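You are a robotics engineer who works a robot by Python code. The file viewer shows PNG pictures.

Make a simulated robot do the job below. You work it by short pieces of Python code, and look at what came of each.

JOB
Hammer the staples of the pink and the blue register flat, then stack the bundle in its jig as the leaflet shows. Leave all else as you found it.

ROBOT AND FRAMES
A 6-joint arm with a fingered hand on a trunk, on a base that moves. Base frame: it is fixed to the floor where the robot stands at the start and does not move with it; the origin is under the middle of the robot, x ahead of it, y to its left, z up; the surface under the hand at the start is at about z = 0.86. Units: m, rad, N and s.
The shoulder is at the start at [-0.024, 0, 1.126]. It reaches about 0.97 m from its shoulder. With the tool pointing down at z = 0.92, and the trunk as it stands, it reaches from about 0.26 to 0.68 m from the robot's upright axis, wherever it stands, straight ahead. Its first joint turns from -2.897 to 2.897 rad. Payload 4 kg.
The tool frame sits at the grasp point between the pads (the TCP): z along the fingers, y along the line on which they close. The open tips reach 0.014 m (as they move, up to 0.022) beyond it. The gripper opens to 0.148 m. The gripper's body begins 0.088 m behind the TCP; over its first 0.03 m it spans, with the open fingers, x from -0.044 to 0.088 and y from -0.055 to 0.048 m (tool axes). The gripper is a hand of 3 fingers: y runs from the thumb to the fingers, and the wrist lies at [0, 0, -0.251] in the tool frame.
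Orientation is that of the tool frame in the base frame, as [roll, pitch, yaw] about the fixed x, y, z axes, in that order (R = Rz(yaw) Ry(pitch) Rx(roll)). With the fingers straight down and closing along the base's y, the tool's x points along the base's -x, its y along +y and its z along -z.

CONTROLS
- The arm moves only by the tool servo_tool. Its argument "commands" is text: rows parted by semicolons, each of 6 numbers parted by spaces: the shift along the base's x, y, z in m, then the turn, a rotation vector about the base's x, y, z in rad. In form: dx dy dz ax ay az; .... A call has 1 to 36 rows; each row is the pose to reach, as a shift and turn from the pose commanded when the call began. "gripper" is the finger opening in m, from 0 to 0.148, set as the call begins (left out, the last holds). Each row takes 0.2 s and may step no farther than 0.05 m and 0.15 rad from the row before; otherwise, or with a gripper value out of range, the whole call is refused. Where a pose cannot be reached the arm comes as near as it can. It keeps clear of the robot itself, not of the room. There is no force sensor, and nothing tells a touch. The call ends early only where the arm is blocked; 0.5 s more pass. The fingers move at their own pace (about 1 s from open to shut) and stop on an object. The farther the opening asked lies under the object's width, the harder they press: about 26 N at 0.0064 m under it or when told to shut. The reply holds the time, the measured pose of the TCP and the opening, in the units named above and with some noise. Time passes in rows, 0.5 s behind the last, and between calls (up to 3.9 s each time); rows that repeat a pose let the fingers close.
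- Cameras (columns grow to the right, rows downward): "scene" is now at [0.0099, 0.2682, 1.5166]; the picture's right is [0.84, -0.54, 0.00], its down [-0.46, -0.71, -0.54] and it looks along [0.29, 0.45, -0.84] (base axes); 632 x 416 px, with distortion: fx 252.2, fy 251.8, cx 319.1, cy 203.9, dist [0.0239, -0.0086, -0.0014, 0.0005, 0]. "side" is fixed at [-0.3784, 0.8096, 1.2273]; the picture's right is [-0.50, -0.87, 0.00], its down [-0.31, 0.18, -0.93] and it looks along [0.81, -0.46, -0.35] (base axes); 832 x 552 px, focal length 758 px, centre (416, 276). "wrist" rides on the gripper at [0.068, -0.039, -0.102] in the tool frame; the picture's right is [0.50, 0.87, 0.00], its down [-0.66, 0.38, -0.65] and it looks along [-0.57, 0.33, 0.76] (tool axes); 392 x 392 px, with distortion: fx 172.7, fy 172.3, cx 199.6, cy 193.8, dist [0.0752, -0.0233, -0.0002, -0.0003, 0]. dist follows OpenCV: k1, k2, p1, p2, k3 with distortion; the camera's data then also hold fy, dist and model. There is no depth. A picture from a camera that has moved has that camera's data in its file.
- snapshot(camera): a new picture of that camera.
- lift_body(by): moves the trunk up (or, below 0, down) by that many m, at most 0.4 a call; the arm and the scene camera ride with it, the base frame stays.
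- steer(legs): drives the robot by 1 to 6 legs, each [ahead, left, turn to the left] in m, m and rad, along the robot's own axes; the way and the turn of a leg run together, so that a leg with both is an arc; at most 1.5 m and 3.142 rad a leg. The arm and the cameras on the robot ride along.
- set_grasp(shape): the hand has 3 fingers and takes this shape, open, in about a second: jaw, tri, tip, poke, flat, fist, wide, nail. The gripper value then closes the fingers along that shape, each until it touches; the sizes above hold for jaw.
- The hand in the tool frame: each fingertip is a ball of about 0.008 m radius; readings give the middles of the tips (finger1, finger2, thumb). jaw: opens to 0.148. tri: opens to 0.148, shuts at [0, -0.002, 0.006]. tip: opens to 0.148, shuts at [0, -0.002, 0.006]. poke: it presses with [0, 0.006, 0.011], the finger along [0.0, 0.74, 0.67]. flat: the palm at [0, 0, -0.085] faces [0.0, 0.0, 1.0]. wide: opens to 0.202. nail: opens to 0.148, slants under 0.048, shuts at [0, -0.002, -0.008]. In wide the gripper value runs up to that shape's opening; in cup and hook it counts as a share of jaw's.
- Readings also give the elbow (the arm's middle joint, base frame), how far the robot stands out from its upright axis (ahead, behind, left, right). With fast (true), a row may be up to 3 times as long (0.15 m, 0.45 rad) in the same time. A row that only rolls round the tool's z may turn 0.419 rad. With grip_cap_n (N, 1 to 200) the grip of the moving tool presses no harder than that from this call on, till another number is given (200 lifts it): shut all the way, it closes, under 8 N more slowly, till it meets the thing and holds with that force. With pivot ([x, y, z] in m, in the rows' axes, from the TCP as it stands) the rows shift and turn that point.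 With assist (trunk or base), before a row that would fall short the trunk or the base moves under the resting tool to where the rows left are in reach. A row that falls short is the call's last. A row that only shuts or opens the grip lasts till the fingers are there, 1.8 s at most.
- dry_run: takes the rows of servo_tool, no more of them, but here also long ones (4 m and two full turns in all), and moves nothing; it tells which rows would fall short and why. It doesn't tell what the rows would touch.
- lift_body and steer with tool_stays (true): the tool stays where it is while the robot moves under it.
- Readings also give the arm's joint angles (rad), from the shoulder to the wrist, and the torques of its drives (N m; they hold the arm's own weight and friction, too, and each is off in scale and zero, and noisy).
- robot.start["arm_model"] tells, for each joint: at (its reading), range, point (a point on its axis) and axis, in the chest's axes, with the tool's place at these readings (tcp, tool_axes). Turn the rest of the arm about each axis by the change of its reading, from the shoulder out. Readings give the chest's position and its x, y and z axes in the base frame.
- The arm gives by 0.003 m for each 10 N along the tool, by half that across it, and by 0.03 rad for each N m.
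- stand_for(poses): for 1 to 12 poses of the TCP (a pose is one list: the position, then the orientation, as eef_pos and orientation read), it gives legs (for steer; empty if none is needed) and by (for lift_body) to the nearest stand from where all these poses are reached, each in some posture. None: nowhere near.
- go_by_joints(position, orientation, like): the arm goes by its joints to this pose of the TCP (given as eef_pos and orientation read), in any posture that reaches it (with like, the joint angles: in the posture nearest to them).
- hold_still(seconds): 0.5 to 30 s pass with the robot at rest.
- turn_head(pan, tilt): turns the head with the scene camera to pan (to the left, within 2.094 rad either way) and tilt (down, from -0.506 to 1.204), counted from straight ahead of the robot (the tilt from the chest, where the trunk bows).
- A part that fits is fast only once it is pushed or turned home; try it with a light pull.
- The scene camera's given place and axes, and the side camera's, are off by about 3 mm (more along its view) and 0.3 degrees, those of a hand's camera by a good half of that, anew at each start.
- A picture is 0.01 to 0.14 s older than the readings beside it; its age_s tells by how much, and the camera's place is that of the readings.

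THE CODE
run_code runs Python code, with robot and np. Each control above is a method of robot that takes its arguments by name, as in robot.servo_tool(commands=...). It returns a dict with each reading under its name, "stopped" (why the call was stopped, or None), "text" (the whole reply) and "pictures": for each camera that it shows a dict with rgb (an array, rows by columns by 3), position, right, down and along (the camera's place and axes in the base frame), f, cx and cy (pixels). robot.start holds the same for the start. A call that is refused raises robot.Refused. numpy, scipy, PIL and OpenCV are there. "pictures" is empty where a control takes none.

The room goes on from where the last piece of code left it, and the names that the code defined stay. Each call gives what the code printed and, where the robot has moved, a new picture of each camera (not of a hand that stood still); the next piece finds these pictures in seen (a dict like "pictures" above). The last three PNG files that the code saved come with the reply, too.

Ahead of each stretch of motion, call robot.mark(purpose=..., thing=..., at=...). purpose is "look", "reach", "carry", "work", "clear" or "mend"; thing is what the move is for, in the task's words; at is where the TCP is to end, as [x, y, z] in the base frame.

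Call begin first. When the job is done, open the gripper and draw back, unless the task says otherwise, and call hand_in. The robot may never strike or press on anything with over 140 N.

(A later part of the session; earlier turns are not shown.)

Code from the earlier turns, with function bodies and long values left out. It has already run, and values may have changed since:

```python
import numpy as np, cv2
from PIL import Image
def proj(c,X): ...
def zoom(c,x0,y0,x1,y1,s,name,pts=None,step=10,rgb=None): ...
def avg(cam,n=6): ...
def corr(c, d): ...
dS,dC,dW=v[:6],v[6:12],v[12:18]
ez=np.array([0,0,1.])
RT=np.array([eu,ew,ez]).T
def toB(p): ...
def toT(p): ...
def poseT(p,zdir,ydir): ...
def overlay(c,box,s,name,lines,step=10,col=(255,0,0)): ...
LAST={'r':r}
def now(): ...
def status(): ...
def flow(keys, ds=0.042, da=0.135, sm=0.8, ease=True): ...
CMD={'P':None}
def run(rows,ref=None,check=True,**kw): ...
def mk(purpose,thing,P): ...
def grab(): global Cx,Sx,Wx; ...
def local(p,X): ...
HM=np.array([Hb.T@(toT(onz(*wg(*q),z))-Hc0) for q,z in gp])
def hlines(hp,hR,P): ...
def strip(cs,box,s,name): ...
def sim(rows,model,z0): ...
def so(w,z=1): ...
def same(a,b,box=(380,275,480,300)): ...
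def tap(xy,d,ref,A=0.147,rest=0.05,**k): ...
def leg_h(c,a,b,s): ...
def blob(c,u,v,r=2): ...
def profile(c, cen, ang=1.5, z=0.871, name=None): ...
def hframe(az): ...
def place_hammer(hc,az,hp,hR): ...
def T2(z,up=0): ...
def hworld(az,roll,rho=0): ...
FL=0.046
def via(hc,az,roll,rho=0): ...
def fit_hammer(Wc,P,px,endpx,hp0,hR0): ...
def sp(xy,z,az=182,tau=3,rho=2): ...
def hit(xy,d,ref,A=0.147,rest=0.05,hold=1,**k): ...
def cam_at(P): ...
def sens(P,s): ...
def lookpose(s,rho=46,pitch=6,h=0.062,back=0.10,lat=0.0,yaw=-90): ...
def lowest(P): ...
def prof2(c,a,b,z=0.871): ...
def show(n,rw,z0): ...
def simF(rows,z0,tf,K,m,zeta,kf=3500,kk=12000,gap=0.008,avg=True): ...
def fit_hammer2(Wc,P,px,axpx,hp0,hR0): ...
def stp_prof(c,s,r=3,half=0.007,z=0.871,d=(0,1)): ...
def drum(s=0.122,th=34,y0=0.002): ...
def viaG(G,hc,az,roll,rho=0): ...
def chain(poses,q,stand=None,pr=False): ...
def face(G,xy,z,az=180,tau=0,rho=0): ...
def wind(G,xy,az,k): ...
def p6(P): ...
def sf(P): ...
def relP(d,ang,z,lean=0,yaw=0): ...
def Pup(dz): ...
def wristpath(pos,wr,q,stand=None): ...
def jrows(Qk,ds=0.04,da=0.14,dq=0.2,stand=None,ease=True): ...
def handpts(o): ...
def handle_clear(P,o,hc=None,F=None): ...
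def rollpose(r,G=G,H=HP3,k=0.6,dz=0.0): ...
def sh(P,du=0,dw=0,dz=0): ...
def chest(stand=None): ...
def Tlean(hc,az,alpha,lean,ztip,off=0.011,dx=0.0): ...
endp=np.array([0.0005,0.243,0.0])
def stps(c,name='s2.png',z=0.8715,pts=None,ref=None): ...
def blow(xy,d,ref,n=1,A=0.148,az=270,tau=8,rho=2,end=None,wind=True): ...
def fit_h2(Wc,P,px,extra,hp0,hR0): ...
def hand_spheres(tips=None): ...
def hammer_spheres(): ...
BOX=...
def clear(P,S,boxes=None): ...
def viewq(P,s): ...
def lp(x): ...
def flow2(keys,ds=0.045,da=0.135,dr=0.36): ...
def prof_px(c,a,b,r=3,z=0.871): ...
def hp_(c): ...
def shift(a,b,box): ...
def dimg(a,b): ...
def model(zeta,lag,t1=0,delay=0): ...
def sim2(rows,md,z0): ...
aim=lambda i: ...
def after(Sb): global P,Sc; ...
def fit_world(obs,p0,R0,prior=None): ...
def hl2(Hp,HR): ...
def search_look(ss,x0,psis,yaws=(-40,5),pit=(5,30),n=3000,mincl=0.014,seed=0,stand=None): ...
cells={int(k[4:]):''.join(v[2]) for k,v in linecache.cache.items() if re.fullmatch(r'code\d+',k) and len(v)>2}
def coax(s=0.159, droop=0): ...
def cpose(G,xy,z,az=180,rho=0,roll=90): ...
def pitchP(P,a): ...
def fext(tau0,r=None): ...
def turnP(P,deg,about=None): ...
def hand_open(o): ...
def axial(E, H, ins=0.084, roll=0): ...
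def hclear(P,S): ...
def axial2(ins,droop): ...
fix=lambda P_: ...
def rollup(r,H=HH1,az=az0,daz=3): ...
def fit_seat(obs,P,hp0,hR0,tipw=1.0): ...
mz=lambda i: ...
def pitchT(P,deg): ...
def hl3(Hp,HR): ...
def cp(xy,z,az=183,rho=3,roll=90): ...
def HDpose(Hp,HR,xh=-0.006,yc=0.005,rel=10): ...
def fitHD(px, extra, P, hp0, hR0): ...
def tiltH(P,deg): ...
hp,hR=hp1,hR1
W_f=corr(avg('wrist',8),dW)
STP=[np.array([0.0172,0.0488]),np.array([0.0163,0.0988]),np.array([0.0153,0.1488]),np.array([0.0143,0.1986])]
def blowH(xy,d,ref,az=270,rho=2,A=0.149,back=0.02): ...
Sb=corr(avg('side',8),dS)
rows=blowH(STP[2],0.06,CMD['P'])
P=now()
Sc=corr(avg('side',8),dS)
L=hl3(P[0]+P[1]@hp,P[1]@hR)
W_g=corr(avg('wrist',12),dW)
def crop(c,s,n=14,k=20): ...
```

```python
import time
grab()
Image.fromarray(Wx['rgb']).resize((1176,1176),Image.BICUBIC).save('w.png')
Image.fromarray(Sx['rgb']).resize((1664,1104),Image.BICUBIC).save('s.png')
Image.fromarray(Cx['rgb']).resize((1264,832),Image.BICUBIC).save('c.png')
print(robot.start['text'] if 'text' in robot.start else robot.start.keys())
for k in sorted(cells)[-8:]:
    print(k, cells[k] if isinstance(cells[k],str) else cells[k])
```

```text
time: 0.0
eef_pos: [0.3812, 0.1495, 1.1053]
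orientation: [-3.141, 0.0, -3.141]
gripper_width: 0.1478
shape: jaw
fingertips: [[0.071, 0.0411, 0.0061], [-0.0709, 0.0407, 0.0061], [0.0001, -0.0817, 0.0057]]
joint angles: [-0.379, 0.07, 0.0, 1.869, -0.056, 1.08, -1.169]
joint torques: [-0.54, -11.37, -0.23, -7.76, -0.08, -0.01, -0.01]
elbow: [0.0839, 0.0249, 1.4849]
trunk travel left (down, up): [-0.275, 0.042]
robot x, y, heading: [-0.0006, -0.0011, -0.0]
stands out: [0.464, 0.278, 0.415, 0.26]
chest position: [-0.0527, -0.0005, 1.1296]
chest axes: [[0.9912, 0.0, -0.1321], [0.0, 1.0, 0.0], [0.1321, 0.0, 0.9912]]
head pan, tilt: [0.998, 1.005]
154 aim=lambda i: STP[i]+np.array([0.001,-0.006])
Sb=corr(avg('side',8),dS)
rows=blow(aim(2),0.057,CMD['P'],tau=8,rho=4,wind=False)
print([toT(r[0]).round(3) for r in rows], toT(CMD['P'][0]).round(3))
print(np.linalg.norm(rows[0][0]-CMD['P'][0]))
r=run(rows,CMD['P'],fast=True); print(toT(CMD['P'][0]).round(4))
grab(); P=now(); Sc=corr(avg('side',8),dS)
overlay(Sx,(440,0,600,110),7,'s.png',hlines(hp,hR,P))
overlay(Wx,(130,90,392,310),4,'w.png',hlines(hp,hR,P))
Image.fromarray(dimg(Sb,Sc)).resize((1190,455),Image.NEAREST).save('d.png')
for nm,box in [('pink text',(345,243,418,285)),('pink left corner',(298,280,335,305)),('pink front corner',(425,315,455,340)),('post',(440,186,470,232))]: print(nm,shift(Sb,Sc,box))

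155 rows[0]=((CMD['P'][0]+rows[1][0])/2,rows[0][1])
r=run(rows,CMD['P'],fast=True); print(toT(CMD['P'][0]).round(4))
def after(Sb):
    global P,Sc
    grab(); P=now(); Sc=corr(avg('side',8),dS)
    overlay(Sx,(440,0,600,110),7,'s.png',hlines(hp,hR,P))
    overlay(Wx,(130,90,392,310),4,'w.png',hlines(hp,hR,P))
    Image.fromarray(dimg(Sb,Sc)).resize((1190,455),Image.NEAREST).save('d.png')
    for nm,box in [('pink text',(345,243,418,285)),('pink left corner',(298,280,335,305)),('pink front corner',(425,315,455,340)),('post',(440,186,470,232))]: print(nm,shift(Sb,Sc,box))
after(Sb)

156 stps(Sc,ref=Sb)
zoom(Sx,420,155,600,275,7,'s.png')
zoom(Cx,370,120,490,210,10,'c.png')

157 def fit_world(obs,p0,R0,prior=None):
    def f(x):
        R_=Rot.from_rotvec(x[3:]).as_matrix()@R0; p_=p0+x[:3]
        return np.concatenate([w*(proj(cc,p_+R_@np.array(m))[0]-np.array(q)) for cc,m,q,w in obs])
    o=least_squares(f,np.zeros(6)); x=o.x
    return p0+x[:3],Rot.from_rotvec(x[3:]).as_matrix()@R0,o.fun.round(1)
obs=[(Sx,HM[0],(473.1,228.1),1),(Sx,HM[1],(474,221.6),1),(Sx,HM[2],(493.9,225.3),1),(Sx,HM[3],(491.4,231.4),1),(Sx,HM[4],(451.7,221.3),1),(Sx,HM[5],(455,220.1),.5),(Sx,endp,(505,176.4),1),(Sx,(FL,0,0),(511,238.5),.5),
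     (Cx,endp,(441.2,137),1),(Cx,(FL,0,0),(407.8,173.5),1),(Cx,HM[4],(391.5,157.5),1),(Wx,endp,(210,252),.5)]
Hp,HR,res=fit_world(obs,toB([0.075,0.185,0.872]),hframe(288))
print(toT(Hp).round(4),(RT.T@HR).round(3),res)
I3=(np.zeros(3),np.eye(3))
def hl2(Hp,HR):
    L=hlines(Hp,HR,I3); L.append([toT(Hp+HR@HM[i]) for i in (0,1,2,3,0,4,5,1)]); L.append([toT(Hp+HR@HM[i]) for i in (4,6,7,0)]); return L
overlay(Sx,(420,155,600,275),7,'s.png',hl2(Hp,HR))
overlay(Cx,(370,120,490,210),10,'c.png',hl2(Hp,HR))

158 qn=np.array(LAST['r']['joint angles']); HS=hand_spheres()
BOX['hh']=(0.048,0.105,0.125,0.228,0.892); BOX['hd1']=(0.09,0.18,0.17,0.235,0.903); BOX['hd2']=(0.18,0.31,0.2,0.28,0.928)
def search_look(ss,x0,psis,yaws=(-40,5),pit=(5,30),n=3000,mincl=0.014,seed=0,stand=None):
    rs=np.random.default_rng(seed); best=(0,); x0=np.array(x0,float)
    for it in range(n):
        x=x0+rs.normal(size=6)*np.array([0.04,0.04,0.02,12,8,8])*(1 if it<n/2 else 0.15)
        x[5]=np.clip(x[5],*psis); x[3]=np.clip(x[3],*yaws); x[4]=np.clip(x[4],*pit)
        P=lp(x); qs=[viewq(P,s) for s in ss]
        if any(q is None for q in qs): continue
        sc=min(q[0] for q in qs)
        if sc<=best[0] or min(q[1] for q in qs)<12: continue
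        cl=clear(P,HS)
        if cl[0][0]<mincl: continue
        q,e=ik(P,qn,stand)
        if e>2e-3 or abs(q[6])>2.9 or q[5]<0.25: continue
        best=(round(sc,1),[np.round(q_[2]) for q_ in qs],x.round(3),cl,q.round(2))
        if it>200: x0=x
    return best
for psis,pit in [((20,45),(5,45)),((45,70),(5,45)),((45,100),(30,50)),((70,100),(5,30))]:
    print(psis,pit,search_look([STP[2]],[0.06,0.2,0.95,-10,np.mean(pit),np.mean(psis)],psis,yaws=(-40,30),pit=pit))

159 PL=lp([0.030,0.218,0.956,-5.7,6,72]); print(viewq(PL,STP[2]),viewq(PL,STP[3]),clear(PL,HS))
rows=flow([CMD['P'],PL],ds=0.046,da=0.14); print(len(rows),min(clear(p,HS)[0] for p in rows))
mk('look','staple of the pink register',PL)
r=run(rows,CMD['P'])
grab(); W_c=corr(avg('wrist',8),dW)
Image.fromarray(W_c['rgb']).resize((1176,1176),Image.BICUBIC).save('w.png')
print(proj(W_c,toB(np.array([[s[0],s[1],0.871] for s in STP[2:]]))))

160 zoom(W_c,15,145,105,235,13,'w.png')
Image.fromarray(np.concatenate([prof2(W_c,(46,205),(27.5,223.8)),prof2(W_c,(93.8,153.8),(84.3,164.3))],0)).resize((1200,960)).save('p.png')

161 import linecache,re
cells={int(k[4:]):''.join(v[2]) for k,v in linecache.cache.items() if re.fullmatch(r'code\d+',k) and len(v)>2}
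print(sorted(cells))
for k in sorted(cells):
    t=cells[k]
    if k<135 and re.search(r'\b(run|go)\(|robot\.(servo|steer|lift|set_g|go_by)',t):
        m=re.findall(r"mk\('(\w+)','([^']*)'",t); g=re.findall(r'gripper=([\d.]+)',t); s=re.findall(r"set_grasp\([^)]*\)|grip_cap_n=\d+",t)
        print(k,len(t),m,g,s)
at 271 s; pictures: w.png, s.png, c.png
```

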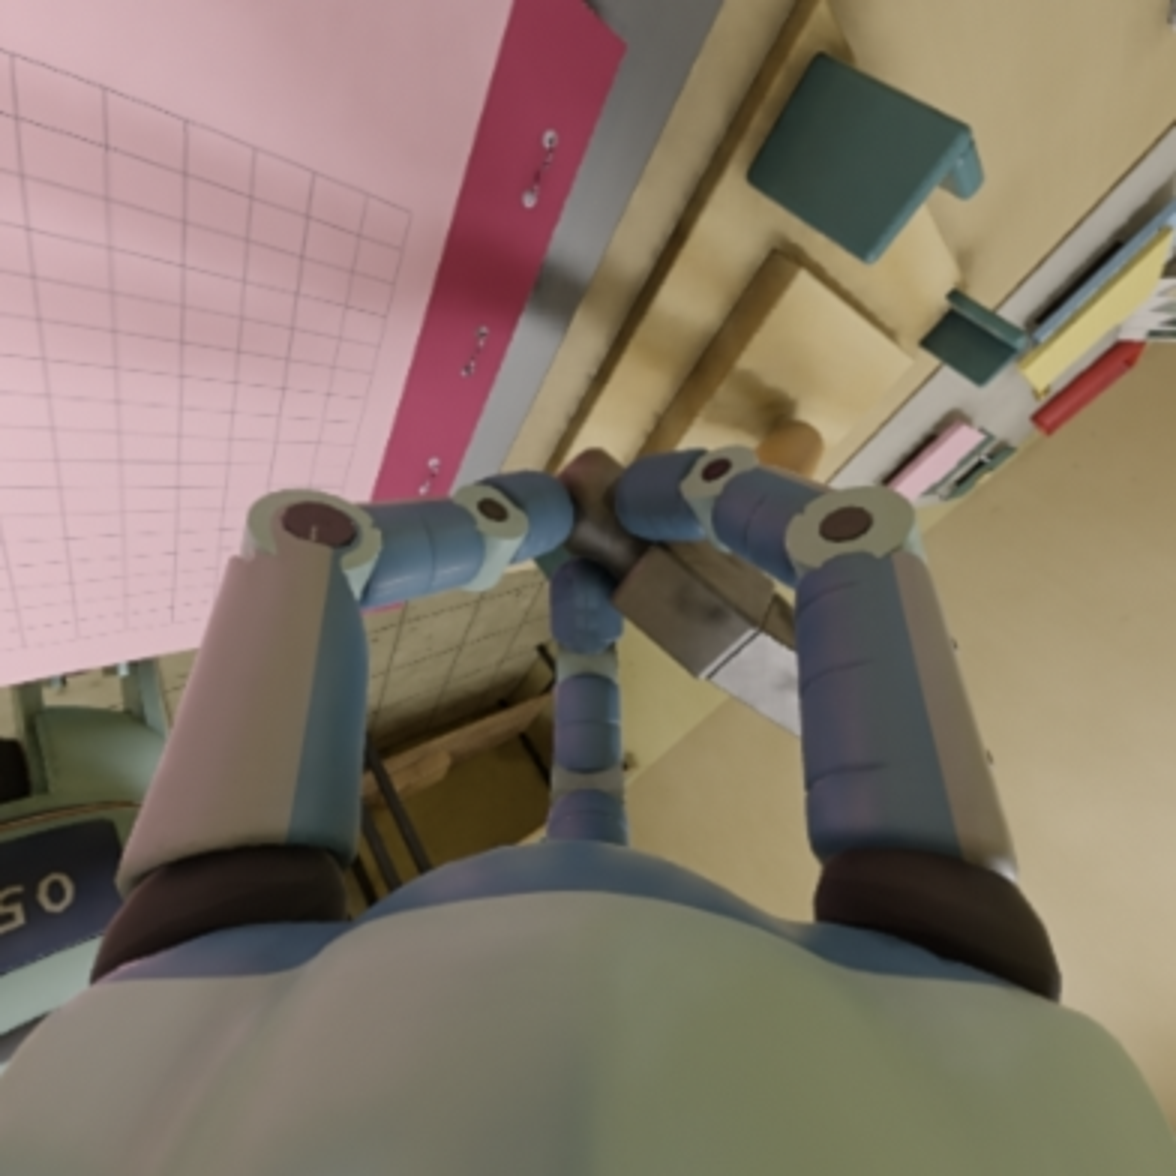

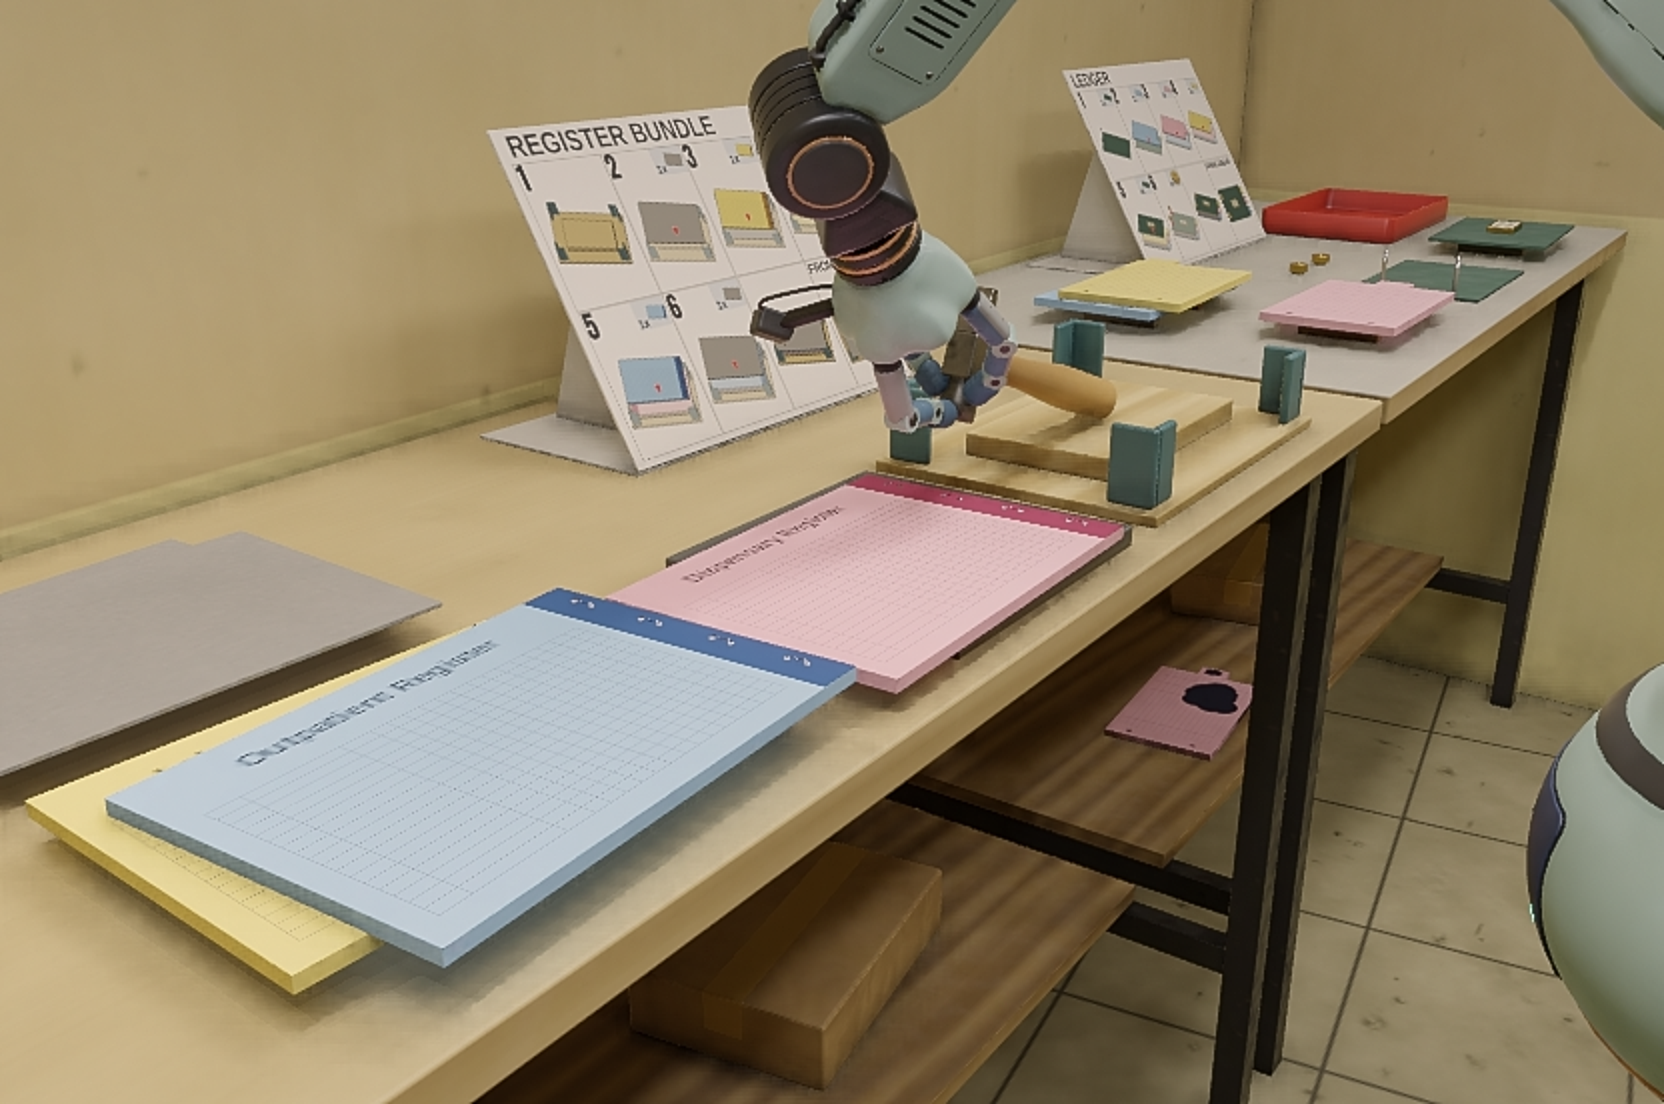

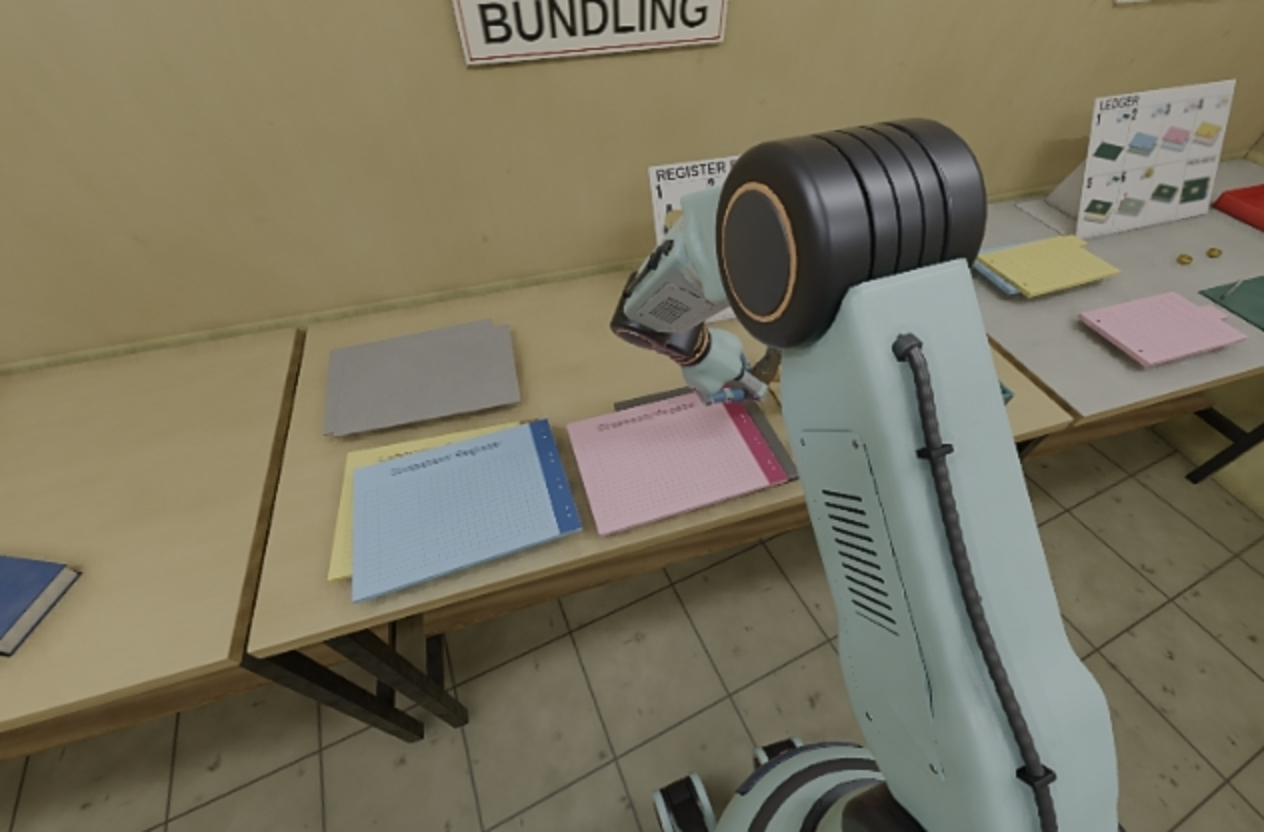

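```python
P=now()
obs=[(Wx,HM[0],(233,226),1),(Wx,HM[7],(251.5,209.5),1),(Wx,mz(1),(258,195),1),(Wx,HM[3],(203.5,200),1),(Wx,mz(3),(219,181.5),1),(Wx,endp,(263.5,149),.7),
(Sx,HM[0],(487.5,166.5),1),(Sx,HM[3],(484,188),1),(Sx,mz(3),(471.3,186),1),(Sx,HM[4],(496.5,144),1),(Sx,(FL,0,0),(478,208),.5),(Sx,endp,(549.5,199.5),.7)]
hp_pre,hR_pre=hp.copy(),hR.copy()
p2,R2,res=fit_seat(obs,P,hp,hR,0)
print(p2.round(4),R2.round(3),res)
Hp=P[0]+P[1]@p2; HR=P[1]@R2
print(toT(Hp).round(4),(RT.T@HR).round(3),'face',toT(Hp+HR[:,0]*FL).round(4),'end',toT(Hp+HR@endp).round(4))
overlay(Sx,(430,120,580,250),8,'s.png',hl2(Hp,HR))
overlay(Wx,(150,110,320,280),7,'w.png',hl2(Hp,HR))
```

```text
[ 0.0012  0.0281 -0.0019] [[ 0.002 -0.01  -1.   ]
 [-0.871  0.491 -0.006]
 [ 0.491  0.871 -0.008]] [ 1.6  1.1  1.  -0.2  0.7  1.  -1.4 -0.1 -1.2 -1.1  1.1 -1.1  1.4  0.
 -0.2  0.6 -0.3  0.3  0.6  0.5 -0.6  1.   1.5  0.5 -0.  -0.   0. ]
[0.022  0.1461 0.9754] [[-0.337  0.942 -0.005]
 [ 0.016  0.001 -1.   ]
 [-0.941 -0.337 -0.015]] face [0.0065 0.1468 0.9321] end [0.2507 0.1463 0.893 ]
at 271 s; pictures: s.png, w.png
```

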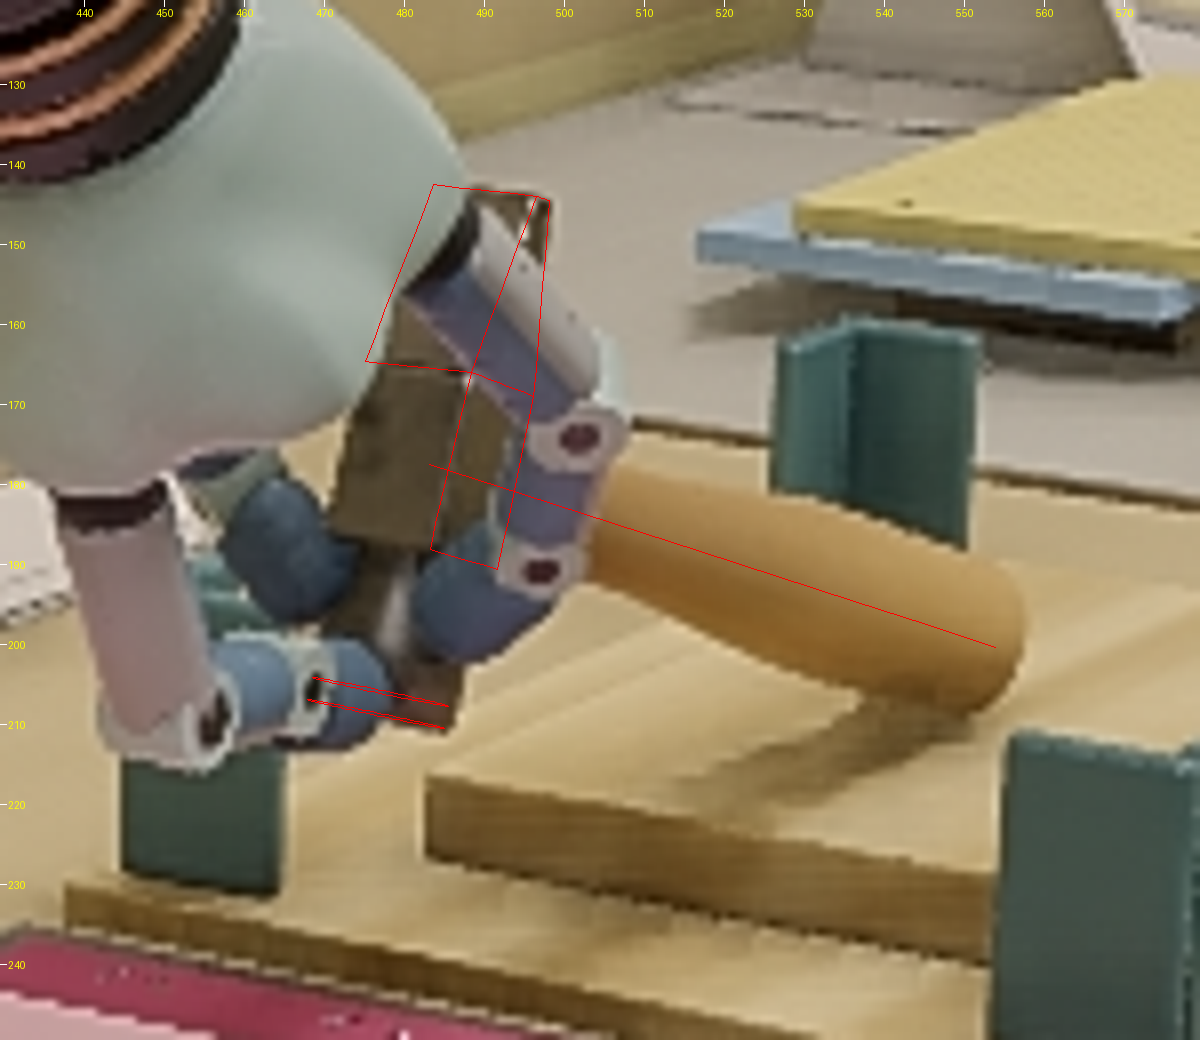

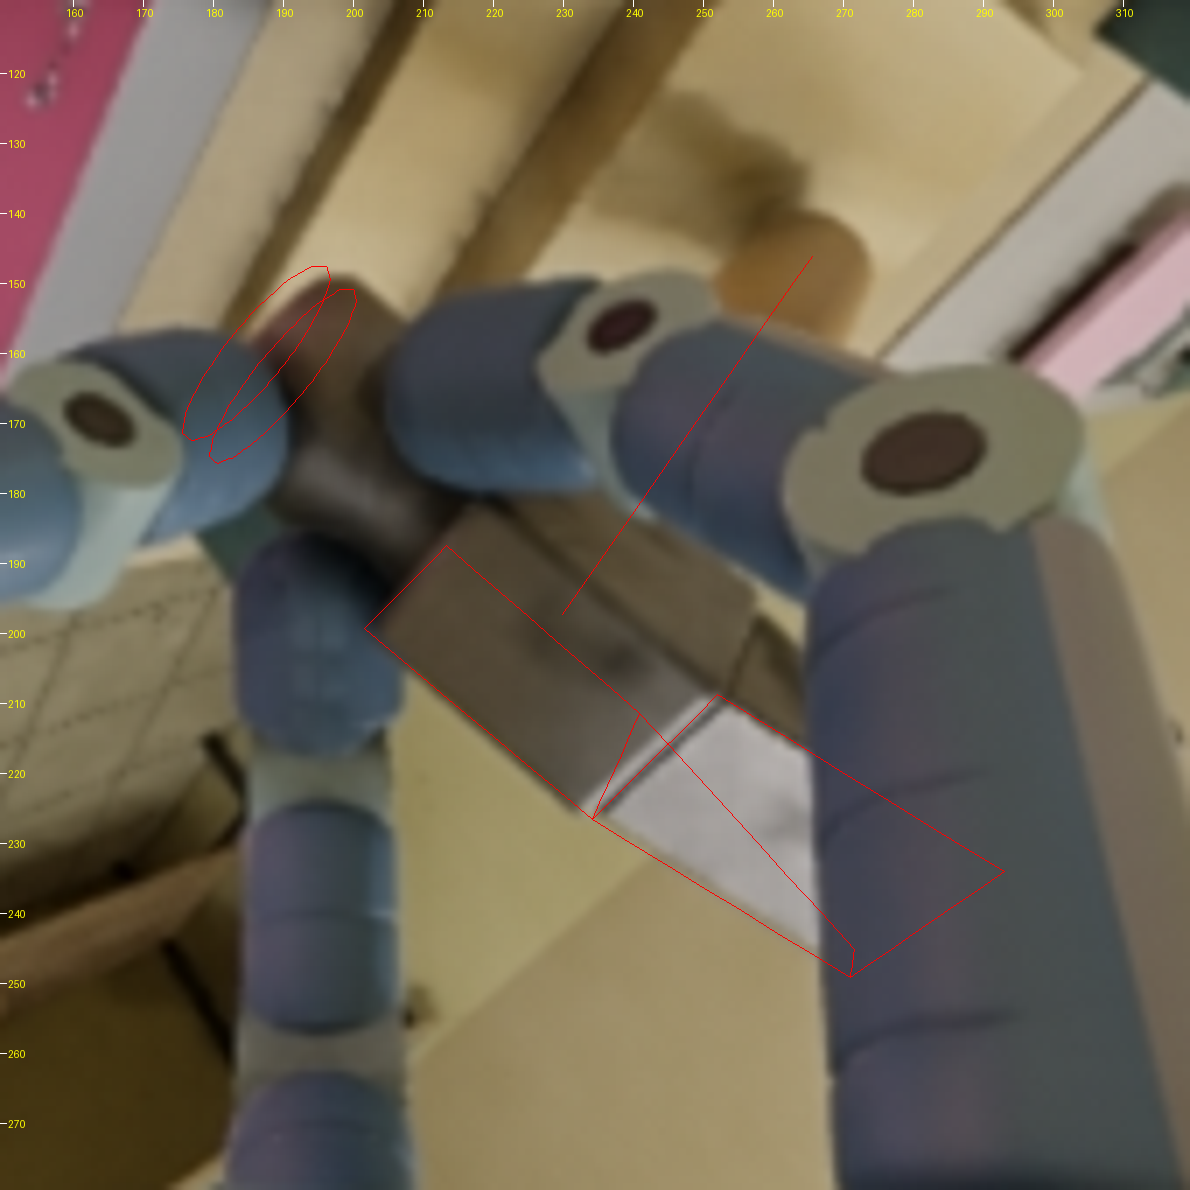

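```python
hp,hR=p2,R2
print(BOX)
print(hR.T@(np.array(LAST['r']['fingertips'])-hp).T)
```

```text
{'table': (-0.72, 0.565, 0, 0.66, 0.848), 'plate': (-0.183, 0.055, 0.028, 0.256, 0.862), 'pink': (-0.272, 0.031, 0.012, 0.228, 0.871), 'jigbase': (0.1, 0.435, 0.028, 0.273, 0.854), 'plat': (0.153, 0.381, 0.08, 0.22, 0.874), 'pNLa': (0.104, 0.1145, 0.031, 0.076, 0.918), 'pNLb': (0.104, 0.15, 0.031, 0.041, 0.918), 'pFLa': (0.108, 0.1145, 0.225, 0.27, 0.918), 'pFLb': (0.108, 0.15, 0.26, 0.27, 0.918), 'pNRa': (0.4205, 0.431, 0.031, 0.076, 0.918), 'pNRb': (0.385, 0.431, 0.031, 0.041, 0.918), 'pFRa': (0.4205, 0.431, 0.225, 0.27, 0.918), 'pFRb': (0.385, 0.431, 0.26, 0.27, 0.918), 'leaf': (-0.02, 0.42, 0.425, 0.6, 1.13), 'blue': (-0.62, -0.29, 0.01, 0.26, 0.8846)}
[[ 0.02054744  0.02109109  0.0387839 ]
 [-0.00606785 -0.00735023 -0.01769701]
 [-0.01479856  0.01611697  0.00144903]]
at 271 s; pictures: none, as the robot has not moved
```

```python
piv=np.array([0,0.0065,0.0025])
def handAt(c,tilt,az=270):
    a=np.radians(tilt); h=RT.T@hframe(az)[:,1]
    R=poseT([0,0,0],h*np.sin(a)-ez*np.cos(a),h*np.cos(a)+ez*np.sin(a))[1]
    return toB(c)-R@piv,R
HS=hand_spheres()
for tilt in (28,34,40):
    for w in (0.088,0.099,0.11,0.12):
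        P=handAt([0.012,w,0.898],tilt)
        print(tilt,w,[None if v is None else (round(v[0],1),round(v[1],1),v[2].round()) for v in (viewq(P,STP[2]),viewq(P,STP[3]))],clear(P,HS)[0])
```

```text
28 0.088 [(np.float64(3.3), np.float64(27.0), array([242.,  88.])), None] (0.0074, 'pink', 16)
28 0.099 [None, None] (0.0074, 'pink', 16)
28 0.11 [None, (np.float64(3.9), np.float64(37.9), array([275.,  33.]))] (0.0074, 'pink', 16)
28 0.12 [None, (np.float64(3.6), np.float64(33.6), array([261.,  54.]))] (0.0074, 'pink', 16)
34 0.088 [(np.float64(3.6), np.float64(27.5), array([239.,  86.])), None] (0.0055, 'pink', 16)
34 0.099 [(np.float64(3.4), np.float64(24.2), array([228., 103.])), None] (0.0055, 'pink', 16)
34 0.11 [None, (np.float64(4.3), np.float64(38.7), array([272.,  29.]))] (0.0055, 'pink', 16)
34 0.12 [None, (np.float64(4.1), np.float64(34.3), array([258.,  52.]))] (0.0055, 'pink', 16)
40 0.088 [(np.float64(4.0), np.float64(27.9), array([236.,  84.])), None] (0.0037, 'pink', 16)
40 0.099 [(np.float64(3.7), np.float64(24.6), array([225., 101.])), None] (0.0037, 'pink', 16)
40 0.11 [None, None] (0.0037, 'pink', 16)
40 0.12 [None, (np.float64(4.5), np.float64(35.1), array([256.,  49.]))] (0.0037, 'pink', 16)
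at 271 s; pictures: none, as the robot has not moved
```

```python
for az in (270,278,285):
  for w in (0.074,):
    for u in (0.012,0.0,-0.012):
        P=handAt([u,w,0.898],36,az)
        print(az,u,w,[None if v is None else (round(v[0],1),round(v[1],1),v[2].round()) for v in (viewq(P,STP[1]),viewq(P,STP[2]),viewq(P,STP[3]))],clear(P,HS)[0], (np.array([u,w,0])+0.243*(RT.T@hframe(az)[:,1])).round(3))
```

```text
270 0.012 0.074 [None, (np.float64(4.1), np.float64(32.7), array([254.,  59.])), None] (0.0049, 'pink', 16) [0.255 0.074 0.   ]
270 0.0 0.074 [None, (np.float64(3.9), np.float64(30.0), array([263.,  68.])), None] (0.0049, 'pink', 16) [0.243 0.074 0.   ]
270 -0.012 0.074 [None, (np.float64(3.7), np.float64(27.7), array([271.,  76.])), None] (0.0049, 'pink', 16) [0.231 0.074 0.   ]
278 0.012 0.074 [None, (np.float64(3.9), np.float64(29.3), array([260.,  69.])), None] (0.0049, 'pink', 16) [0.253 0.108 0.   ]
278 0.0 0.074 [None, (np.float64(3.7), np.float64(26.7), array([267.,  80.])), None] (0.0049, 'pink', 16) [0.241 0.108 0.   ]
278 -0.012 0.074 [None, (np.float64(3.5), np.float64(24.6), array([272.,  88.])), None] (0.0049, 'pink', 16) [0.229 0.108 0.   ]
285 0.012 0.074 [None, (np.float64(3.7), np.float64(26.4), array([264.,  79.])), None] (0.0049, 'pink', 16) [0.247 0.137 0.   ]
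285 0.0 0.074 [None, (np.float64(3.5), np.float64(24.0), array([268.,  90.])), None] (0.0049, 'pink', 16) [0.235 0.137 0.   ]
285 -0.012 0.074 [None, (np.float64(3.3), np.float64(22.0), array([271.,  99.])), (np.float64(3.9), np.float64(29.7), array([335.,  31.]))] (0.0049, 'pink', 16) [0.223 0.137 0.   ]
at 271 s; pictures: none, as the robot has not moved
```

```python
P1=handAt([0.012,0.074,0.8985],36,278)
rows=flow([CMD['P'],sh(P1,dz=0.018),P1],ds=0.025,da=0.08,sm=0.5); print(len(rows))
tau0=LAST['r']['joint torques']
mk('mend','hammer',P1)
r=run(rows,CMD['P'])
grab(); W_h=corr(avg('wrist',8),dW); P=now()
Image.fromarray(W_h['rgb']).resize((1176,1176),Image.BICUBIC).save('w.png')
zoom(Sx,440,150,620,290,7,'s.png')
print(proj(W_h,toB(np.array([[s[0],s[1],0.871] for s in STP]))))
```

```text
5
t 272.7 stopped None | TCP [0.0027 0.07   0.9013] z [ 0.587  0.082 -0.805] y [0.798 0.107 0.593] | grip 0.027 [[0.0145, -0.0012, -0.0005], [-0.0142, 0.0015, 0.0015], [0.0002, -0.003, -0.0057]]
  base [-0.122 -0.365] 0.003 q [-0.04, 0.52, 0.0, 2.046, -1.112, 0.724, 2.443] tau [0.22, -12.08, -0.13, -2.2, 0.49, -0.83, -0.02] chest z 1.13
[[176.78310117 177.16795538]
 [209.48412248 132.13088694]
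 [257.76708658  64.57376939]
 [333.07326499 -39.46271543]]
at 273 s; pictures: scene, wrist, side, w.png, s.png
```

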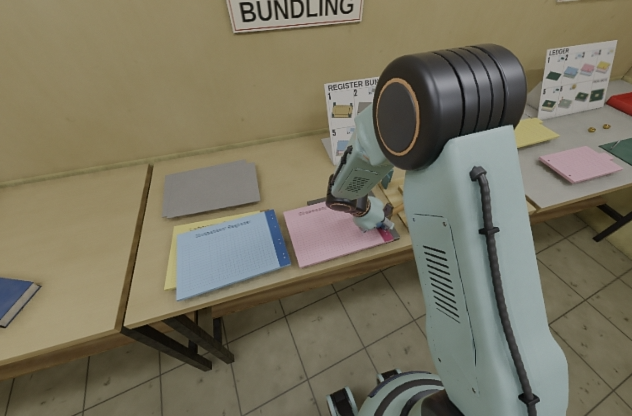

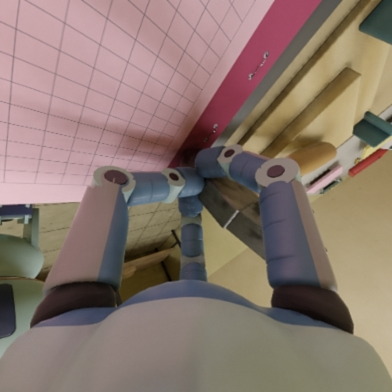

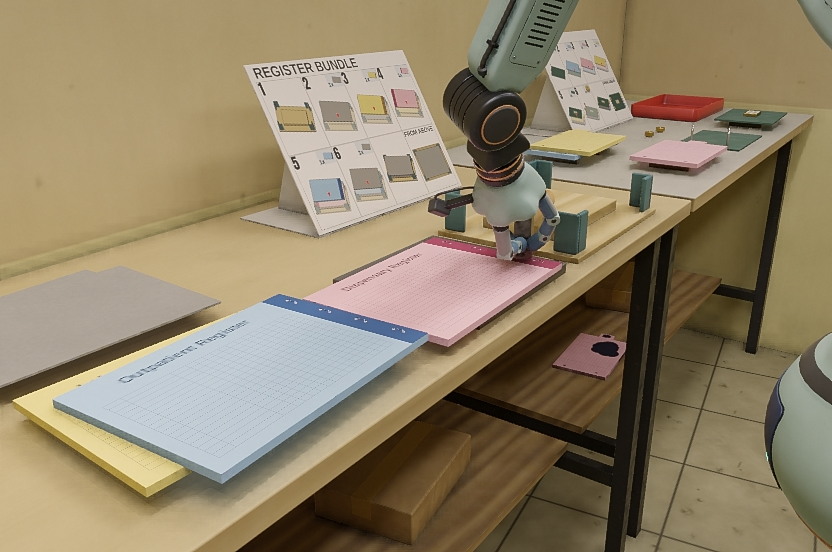

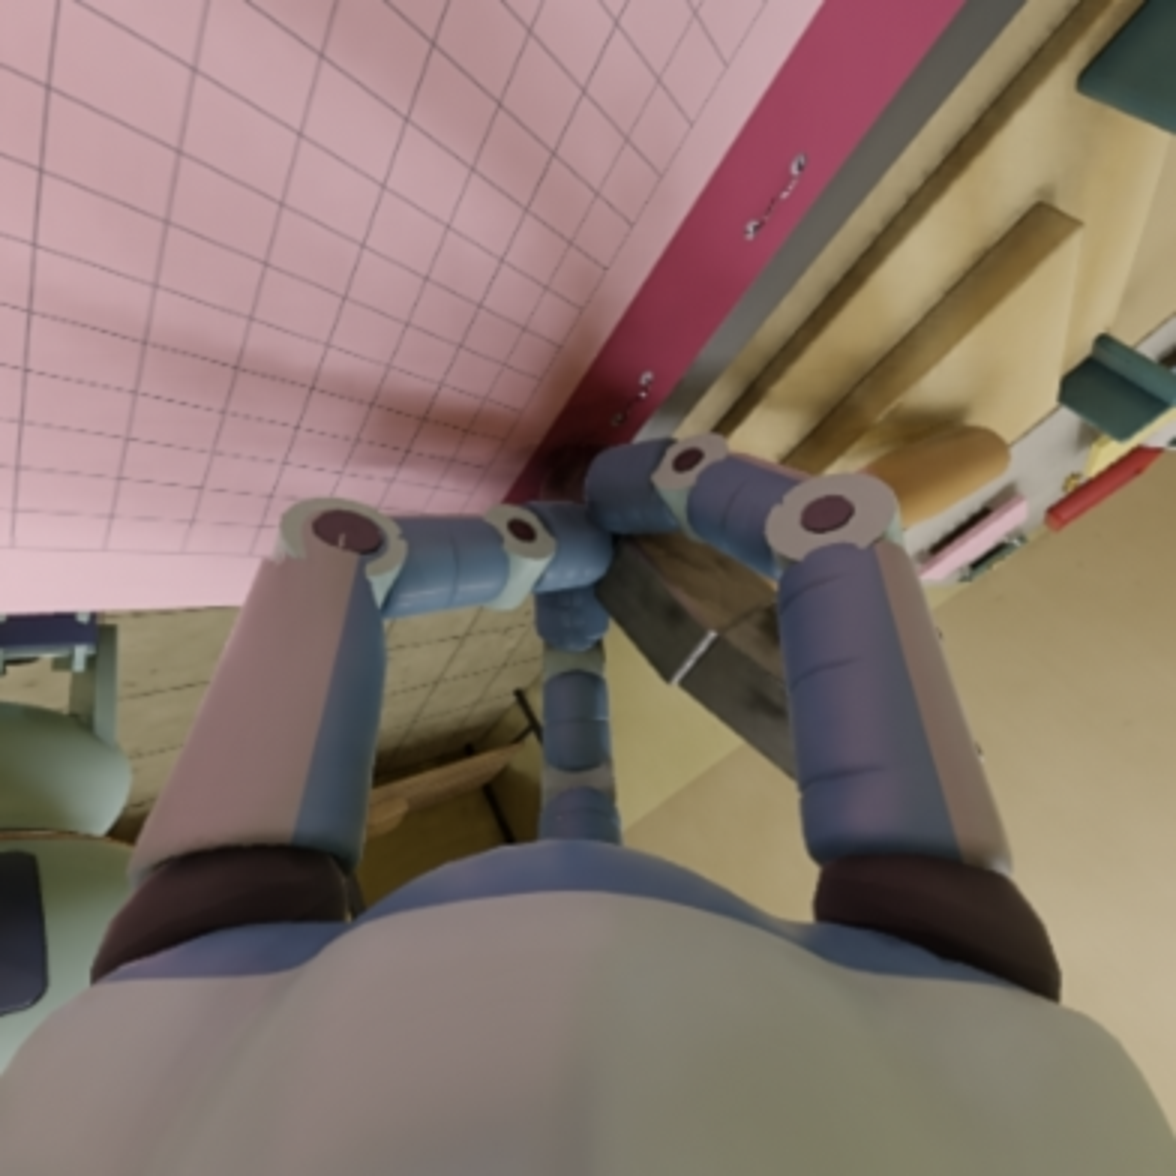

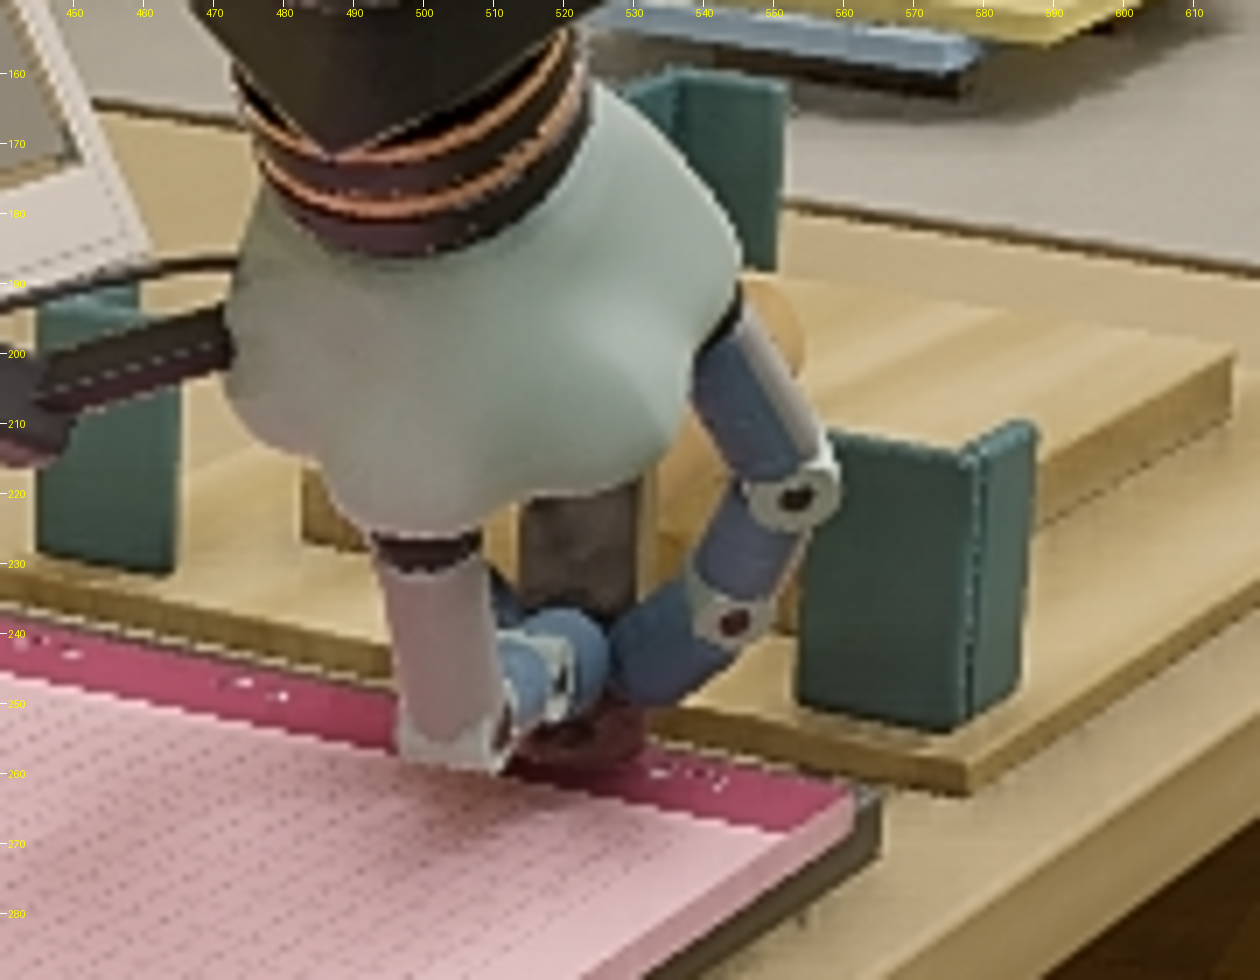

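```python
W_h=corr(avg('wrist',16),dW)
zoom(W_h,235,40,285,90,22,'w.png',step=5)
zoom(W_h,190,110,230,150,22,'w2.png',step=5)
def crops(c,s,n=22,k=14):
    return crop(c,s,n,k)
ims=[]
for nm in ['W_a','W_b','W_c','W_f','W_g']:
    c=globals()[nm]; print(nm,proj(c,toB(np.array([[s[0],s[1],0.871] for s in STP]))).round(), toT(c['position']).round(3))
```

```text
W_a [[ 4.3400000e+02  5.8000000e+01]
 [-1.6681755e+07  1.0979610e+06]
 [-6.5000000e+01  2.7000000e+01]
 [ 6.7000000e+01 -2.2000000e+01]] [-0.01   0.115  0.925]
W_b [[-4.826892e+06  2.315620e+05]
 [-5.100000e+01  3.300000e+01]
 [ 6.400000e+01 -2.800000e+01]
 [ 1.300000e+02 -2.700000e+01]] [-0.009  0.065  0.927]
W_c [[-1.1559099e+07  9.6268660e+06]
 [ 2.0960000e+03 -7.7700000e+02]
 [-6.5000000e+01  2.3300000e+02]
 [ 4.1000000e+01  1.5100000e+02]] [-0.056  0.125  0.952]
W_f [[133. 189.]
 [146. 159.]
 [163. 120.]
 [186.  64.]] [-0.097  0.212  1.013]
W_g [[131. 188.]
 [142. 157.]
 [158. 115.]
 [179.  54.]] [-0.093  0.21   1.008]
at 273 s; pictures: w.png, w2.png
```

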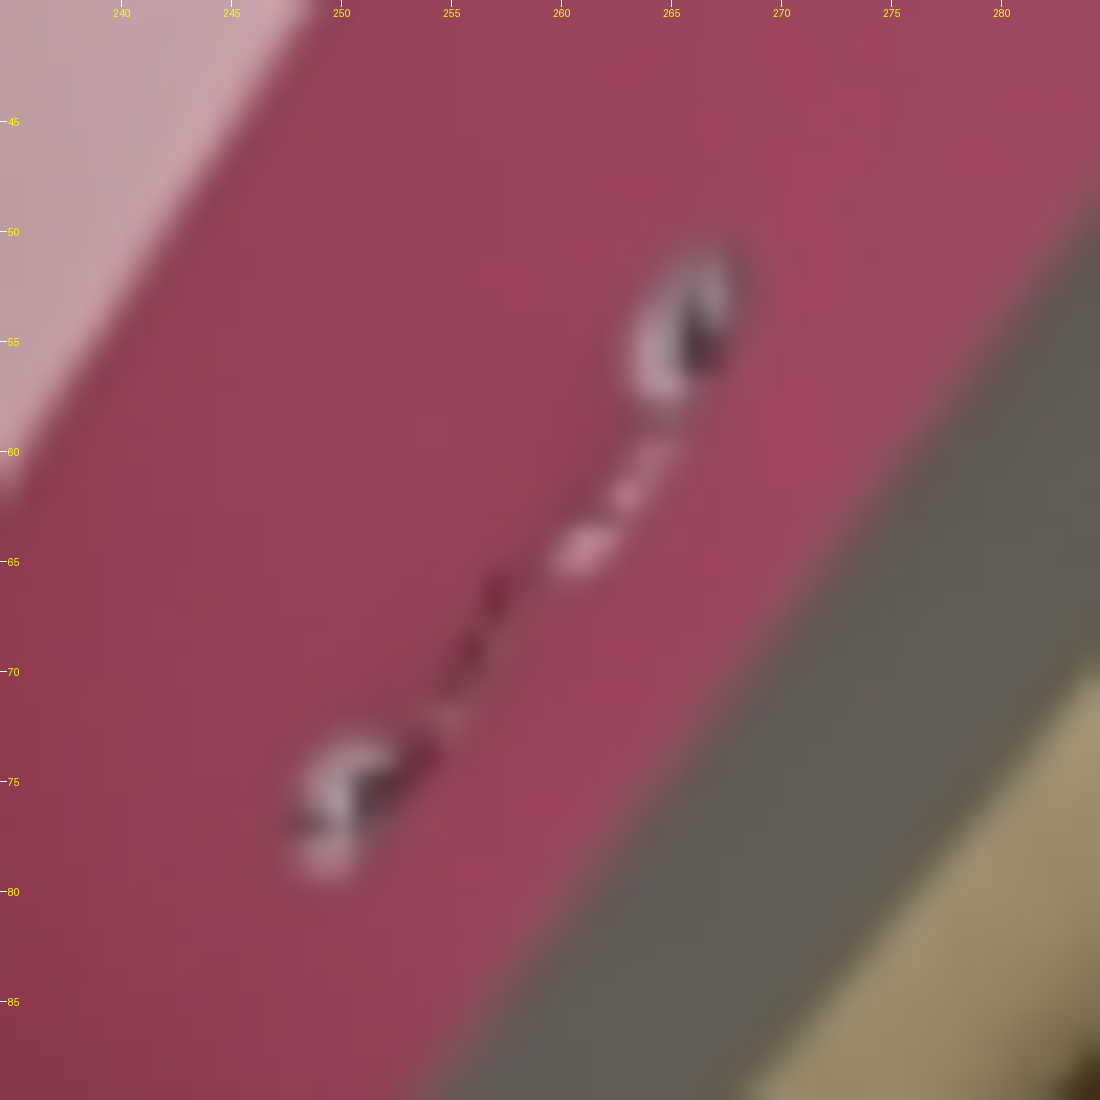

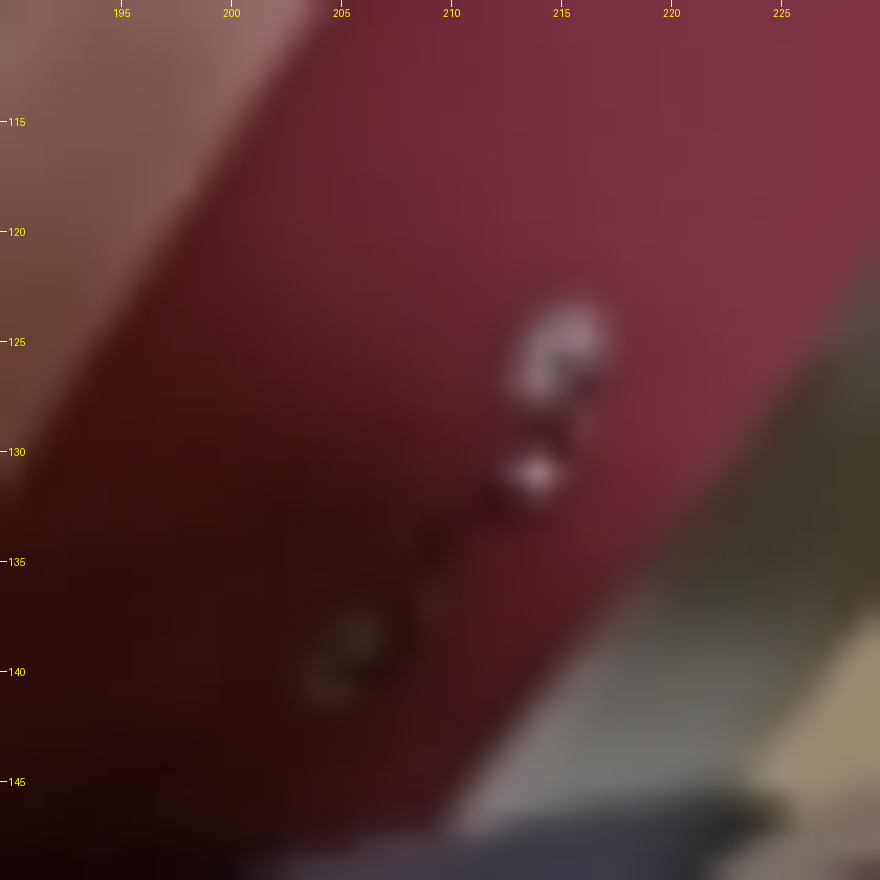

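```python
def enh(im):
    a=im.astype(float); return np.clip((a/ np.median(a.reshape(-1,3),0).mean())*110,0,255).astype('u1')
a=prof2(W_h,(266.3,54.8),(250.8,76.5)); b=prof2(W_h,(215.5,126),(205.7,139.8))
Image.fromarray(np.concatenate([a,enh(b)],0)).resize((1200,960)).save('p.png')
for k in sorted(cells):
    if 'prof2(' in cells[k] or 'prof_px(' in cells[k]: print(k,[l for l in cells[k].split('\n') if 'prof' in l])
```

```text
[0.0166 0.1487 0.871 ] 0.013
[0.018  0.0985 0.871 ] 0.0129
58 ['def prof2(c,a,b,z=0.871):', "Image.fromarray(np.concatenate([prof2(W_7,*H1),prof2(W_7,*H2)],0)).resize((1200,960)).save('a.png')"]
62 ["Image.fromarray(np.concatenate([prof2(W_7,*H1),prof2(W_8,*H1b),prof2(W_7,*H2),prof2(W_8,*H2b)],0)).resize((900,1440)).save('a.png')"]
68 ['def stp_prof(c,s,r=3,half=0.007,z=0.871,d=(0,1)):', '    return prof2(c,o[0],o[1],z)', '    R_.append(np.concatenate([stp_prof(c,STP[3],5),stp_prof(c,STP[2],3),stp_prof(c,STP[1],2)],0))']
143 ['def prof_px(c,a,b,r=3,z=0.871):', '    return prof2(c,a,b,z)', "Image.fromarray(np.concatenate([prof2(W_a,(60.3,79.5),(33.7,92.5)),prof2(W_a,(121.2,47.5),(109.5,53))],0)).resize((1200,960)).save('p.png')"]
160 ["Image.fromarray(np.concatenate([prof2(W_c,(46,205),(27.5,223.8)),prof2(W_c,(93.8,153.8),(84.3,164.3))],0)).resize((1200,960)).save('p.png')"]
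at 273 s; pictures: p.png
```

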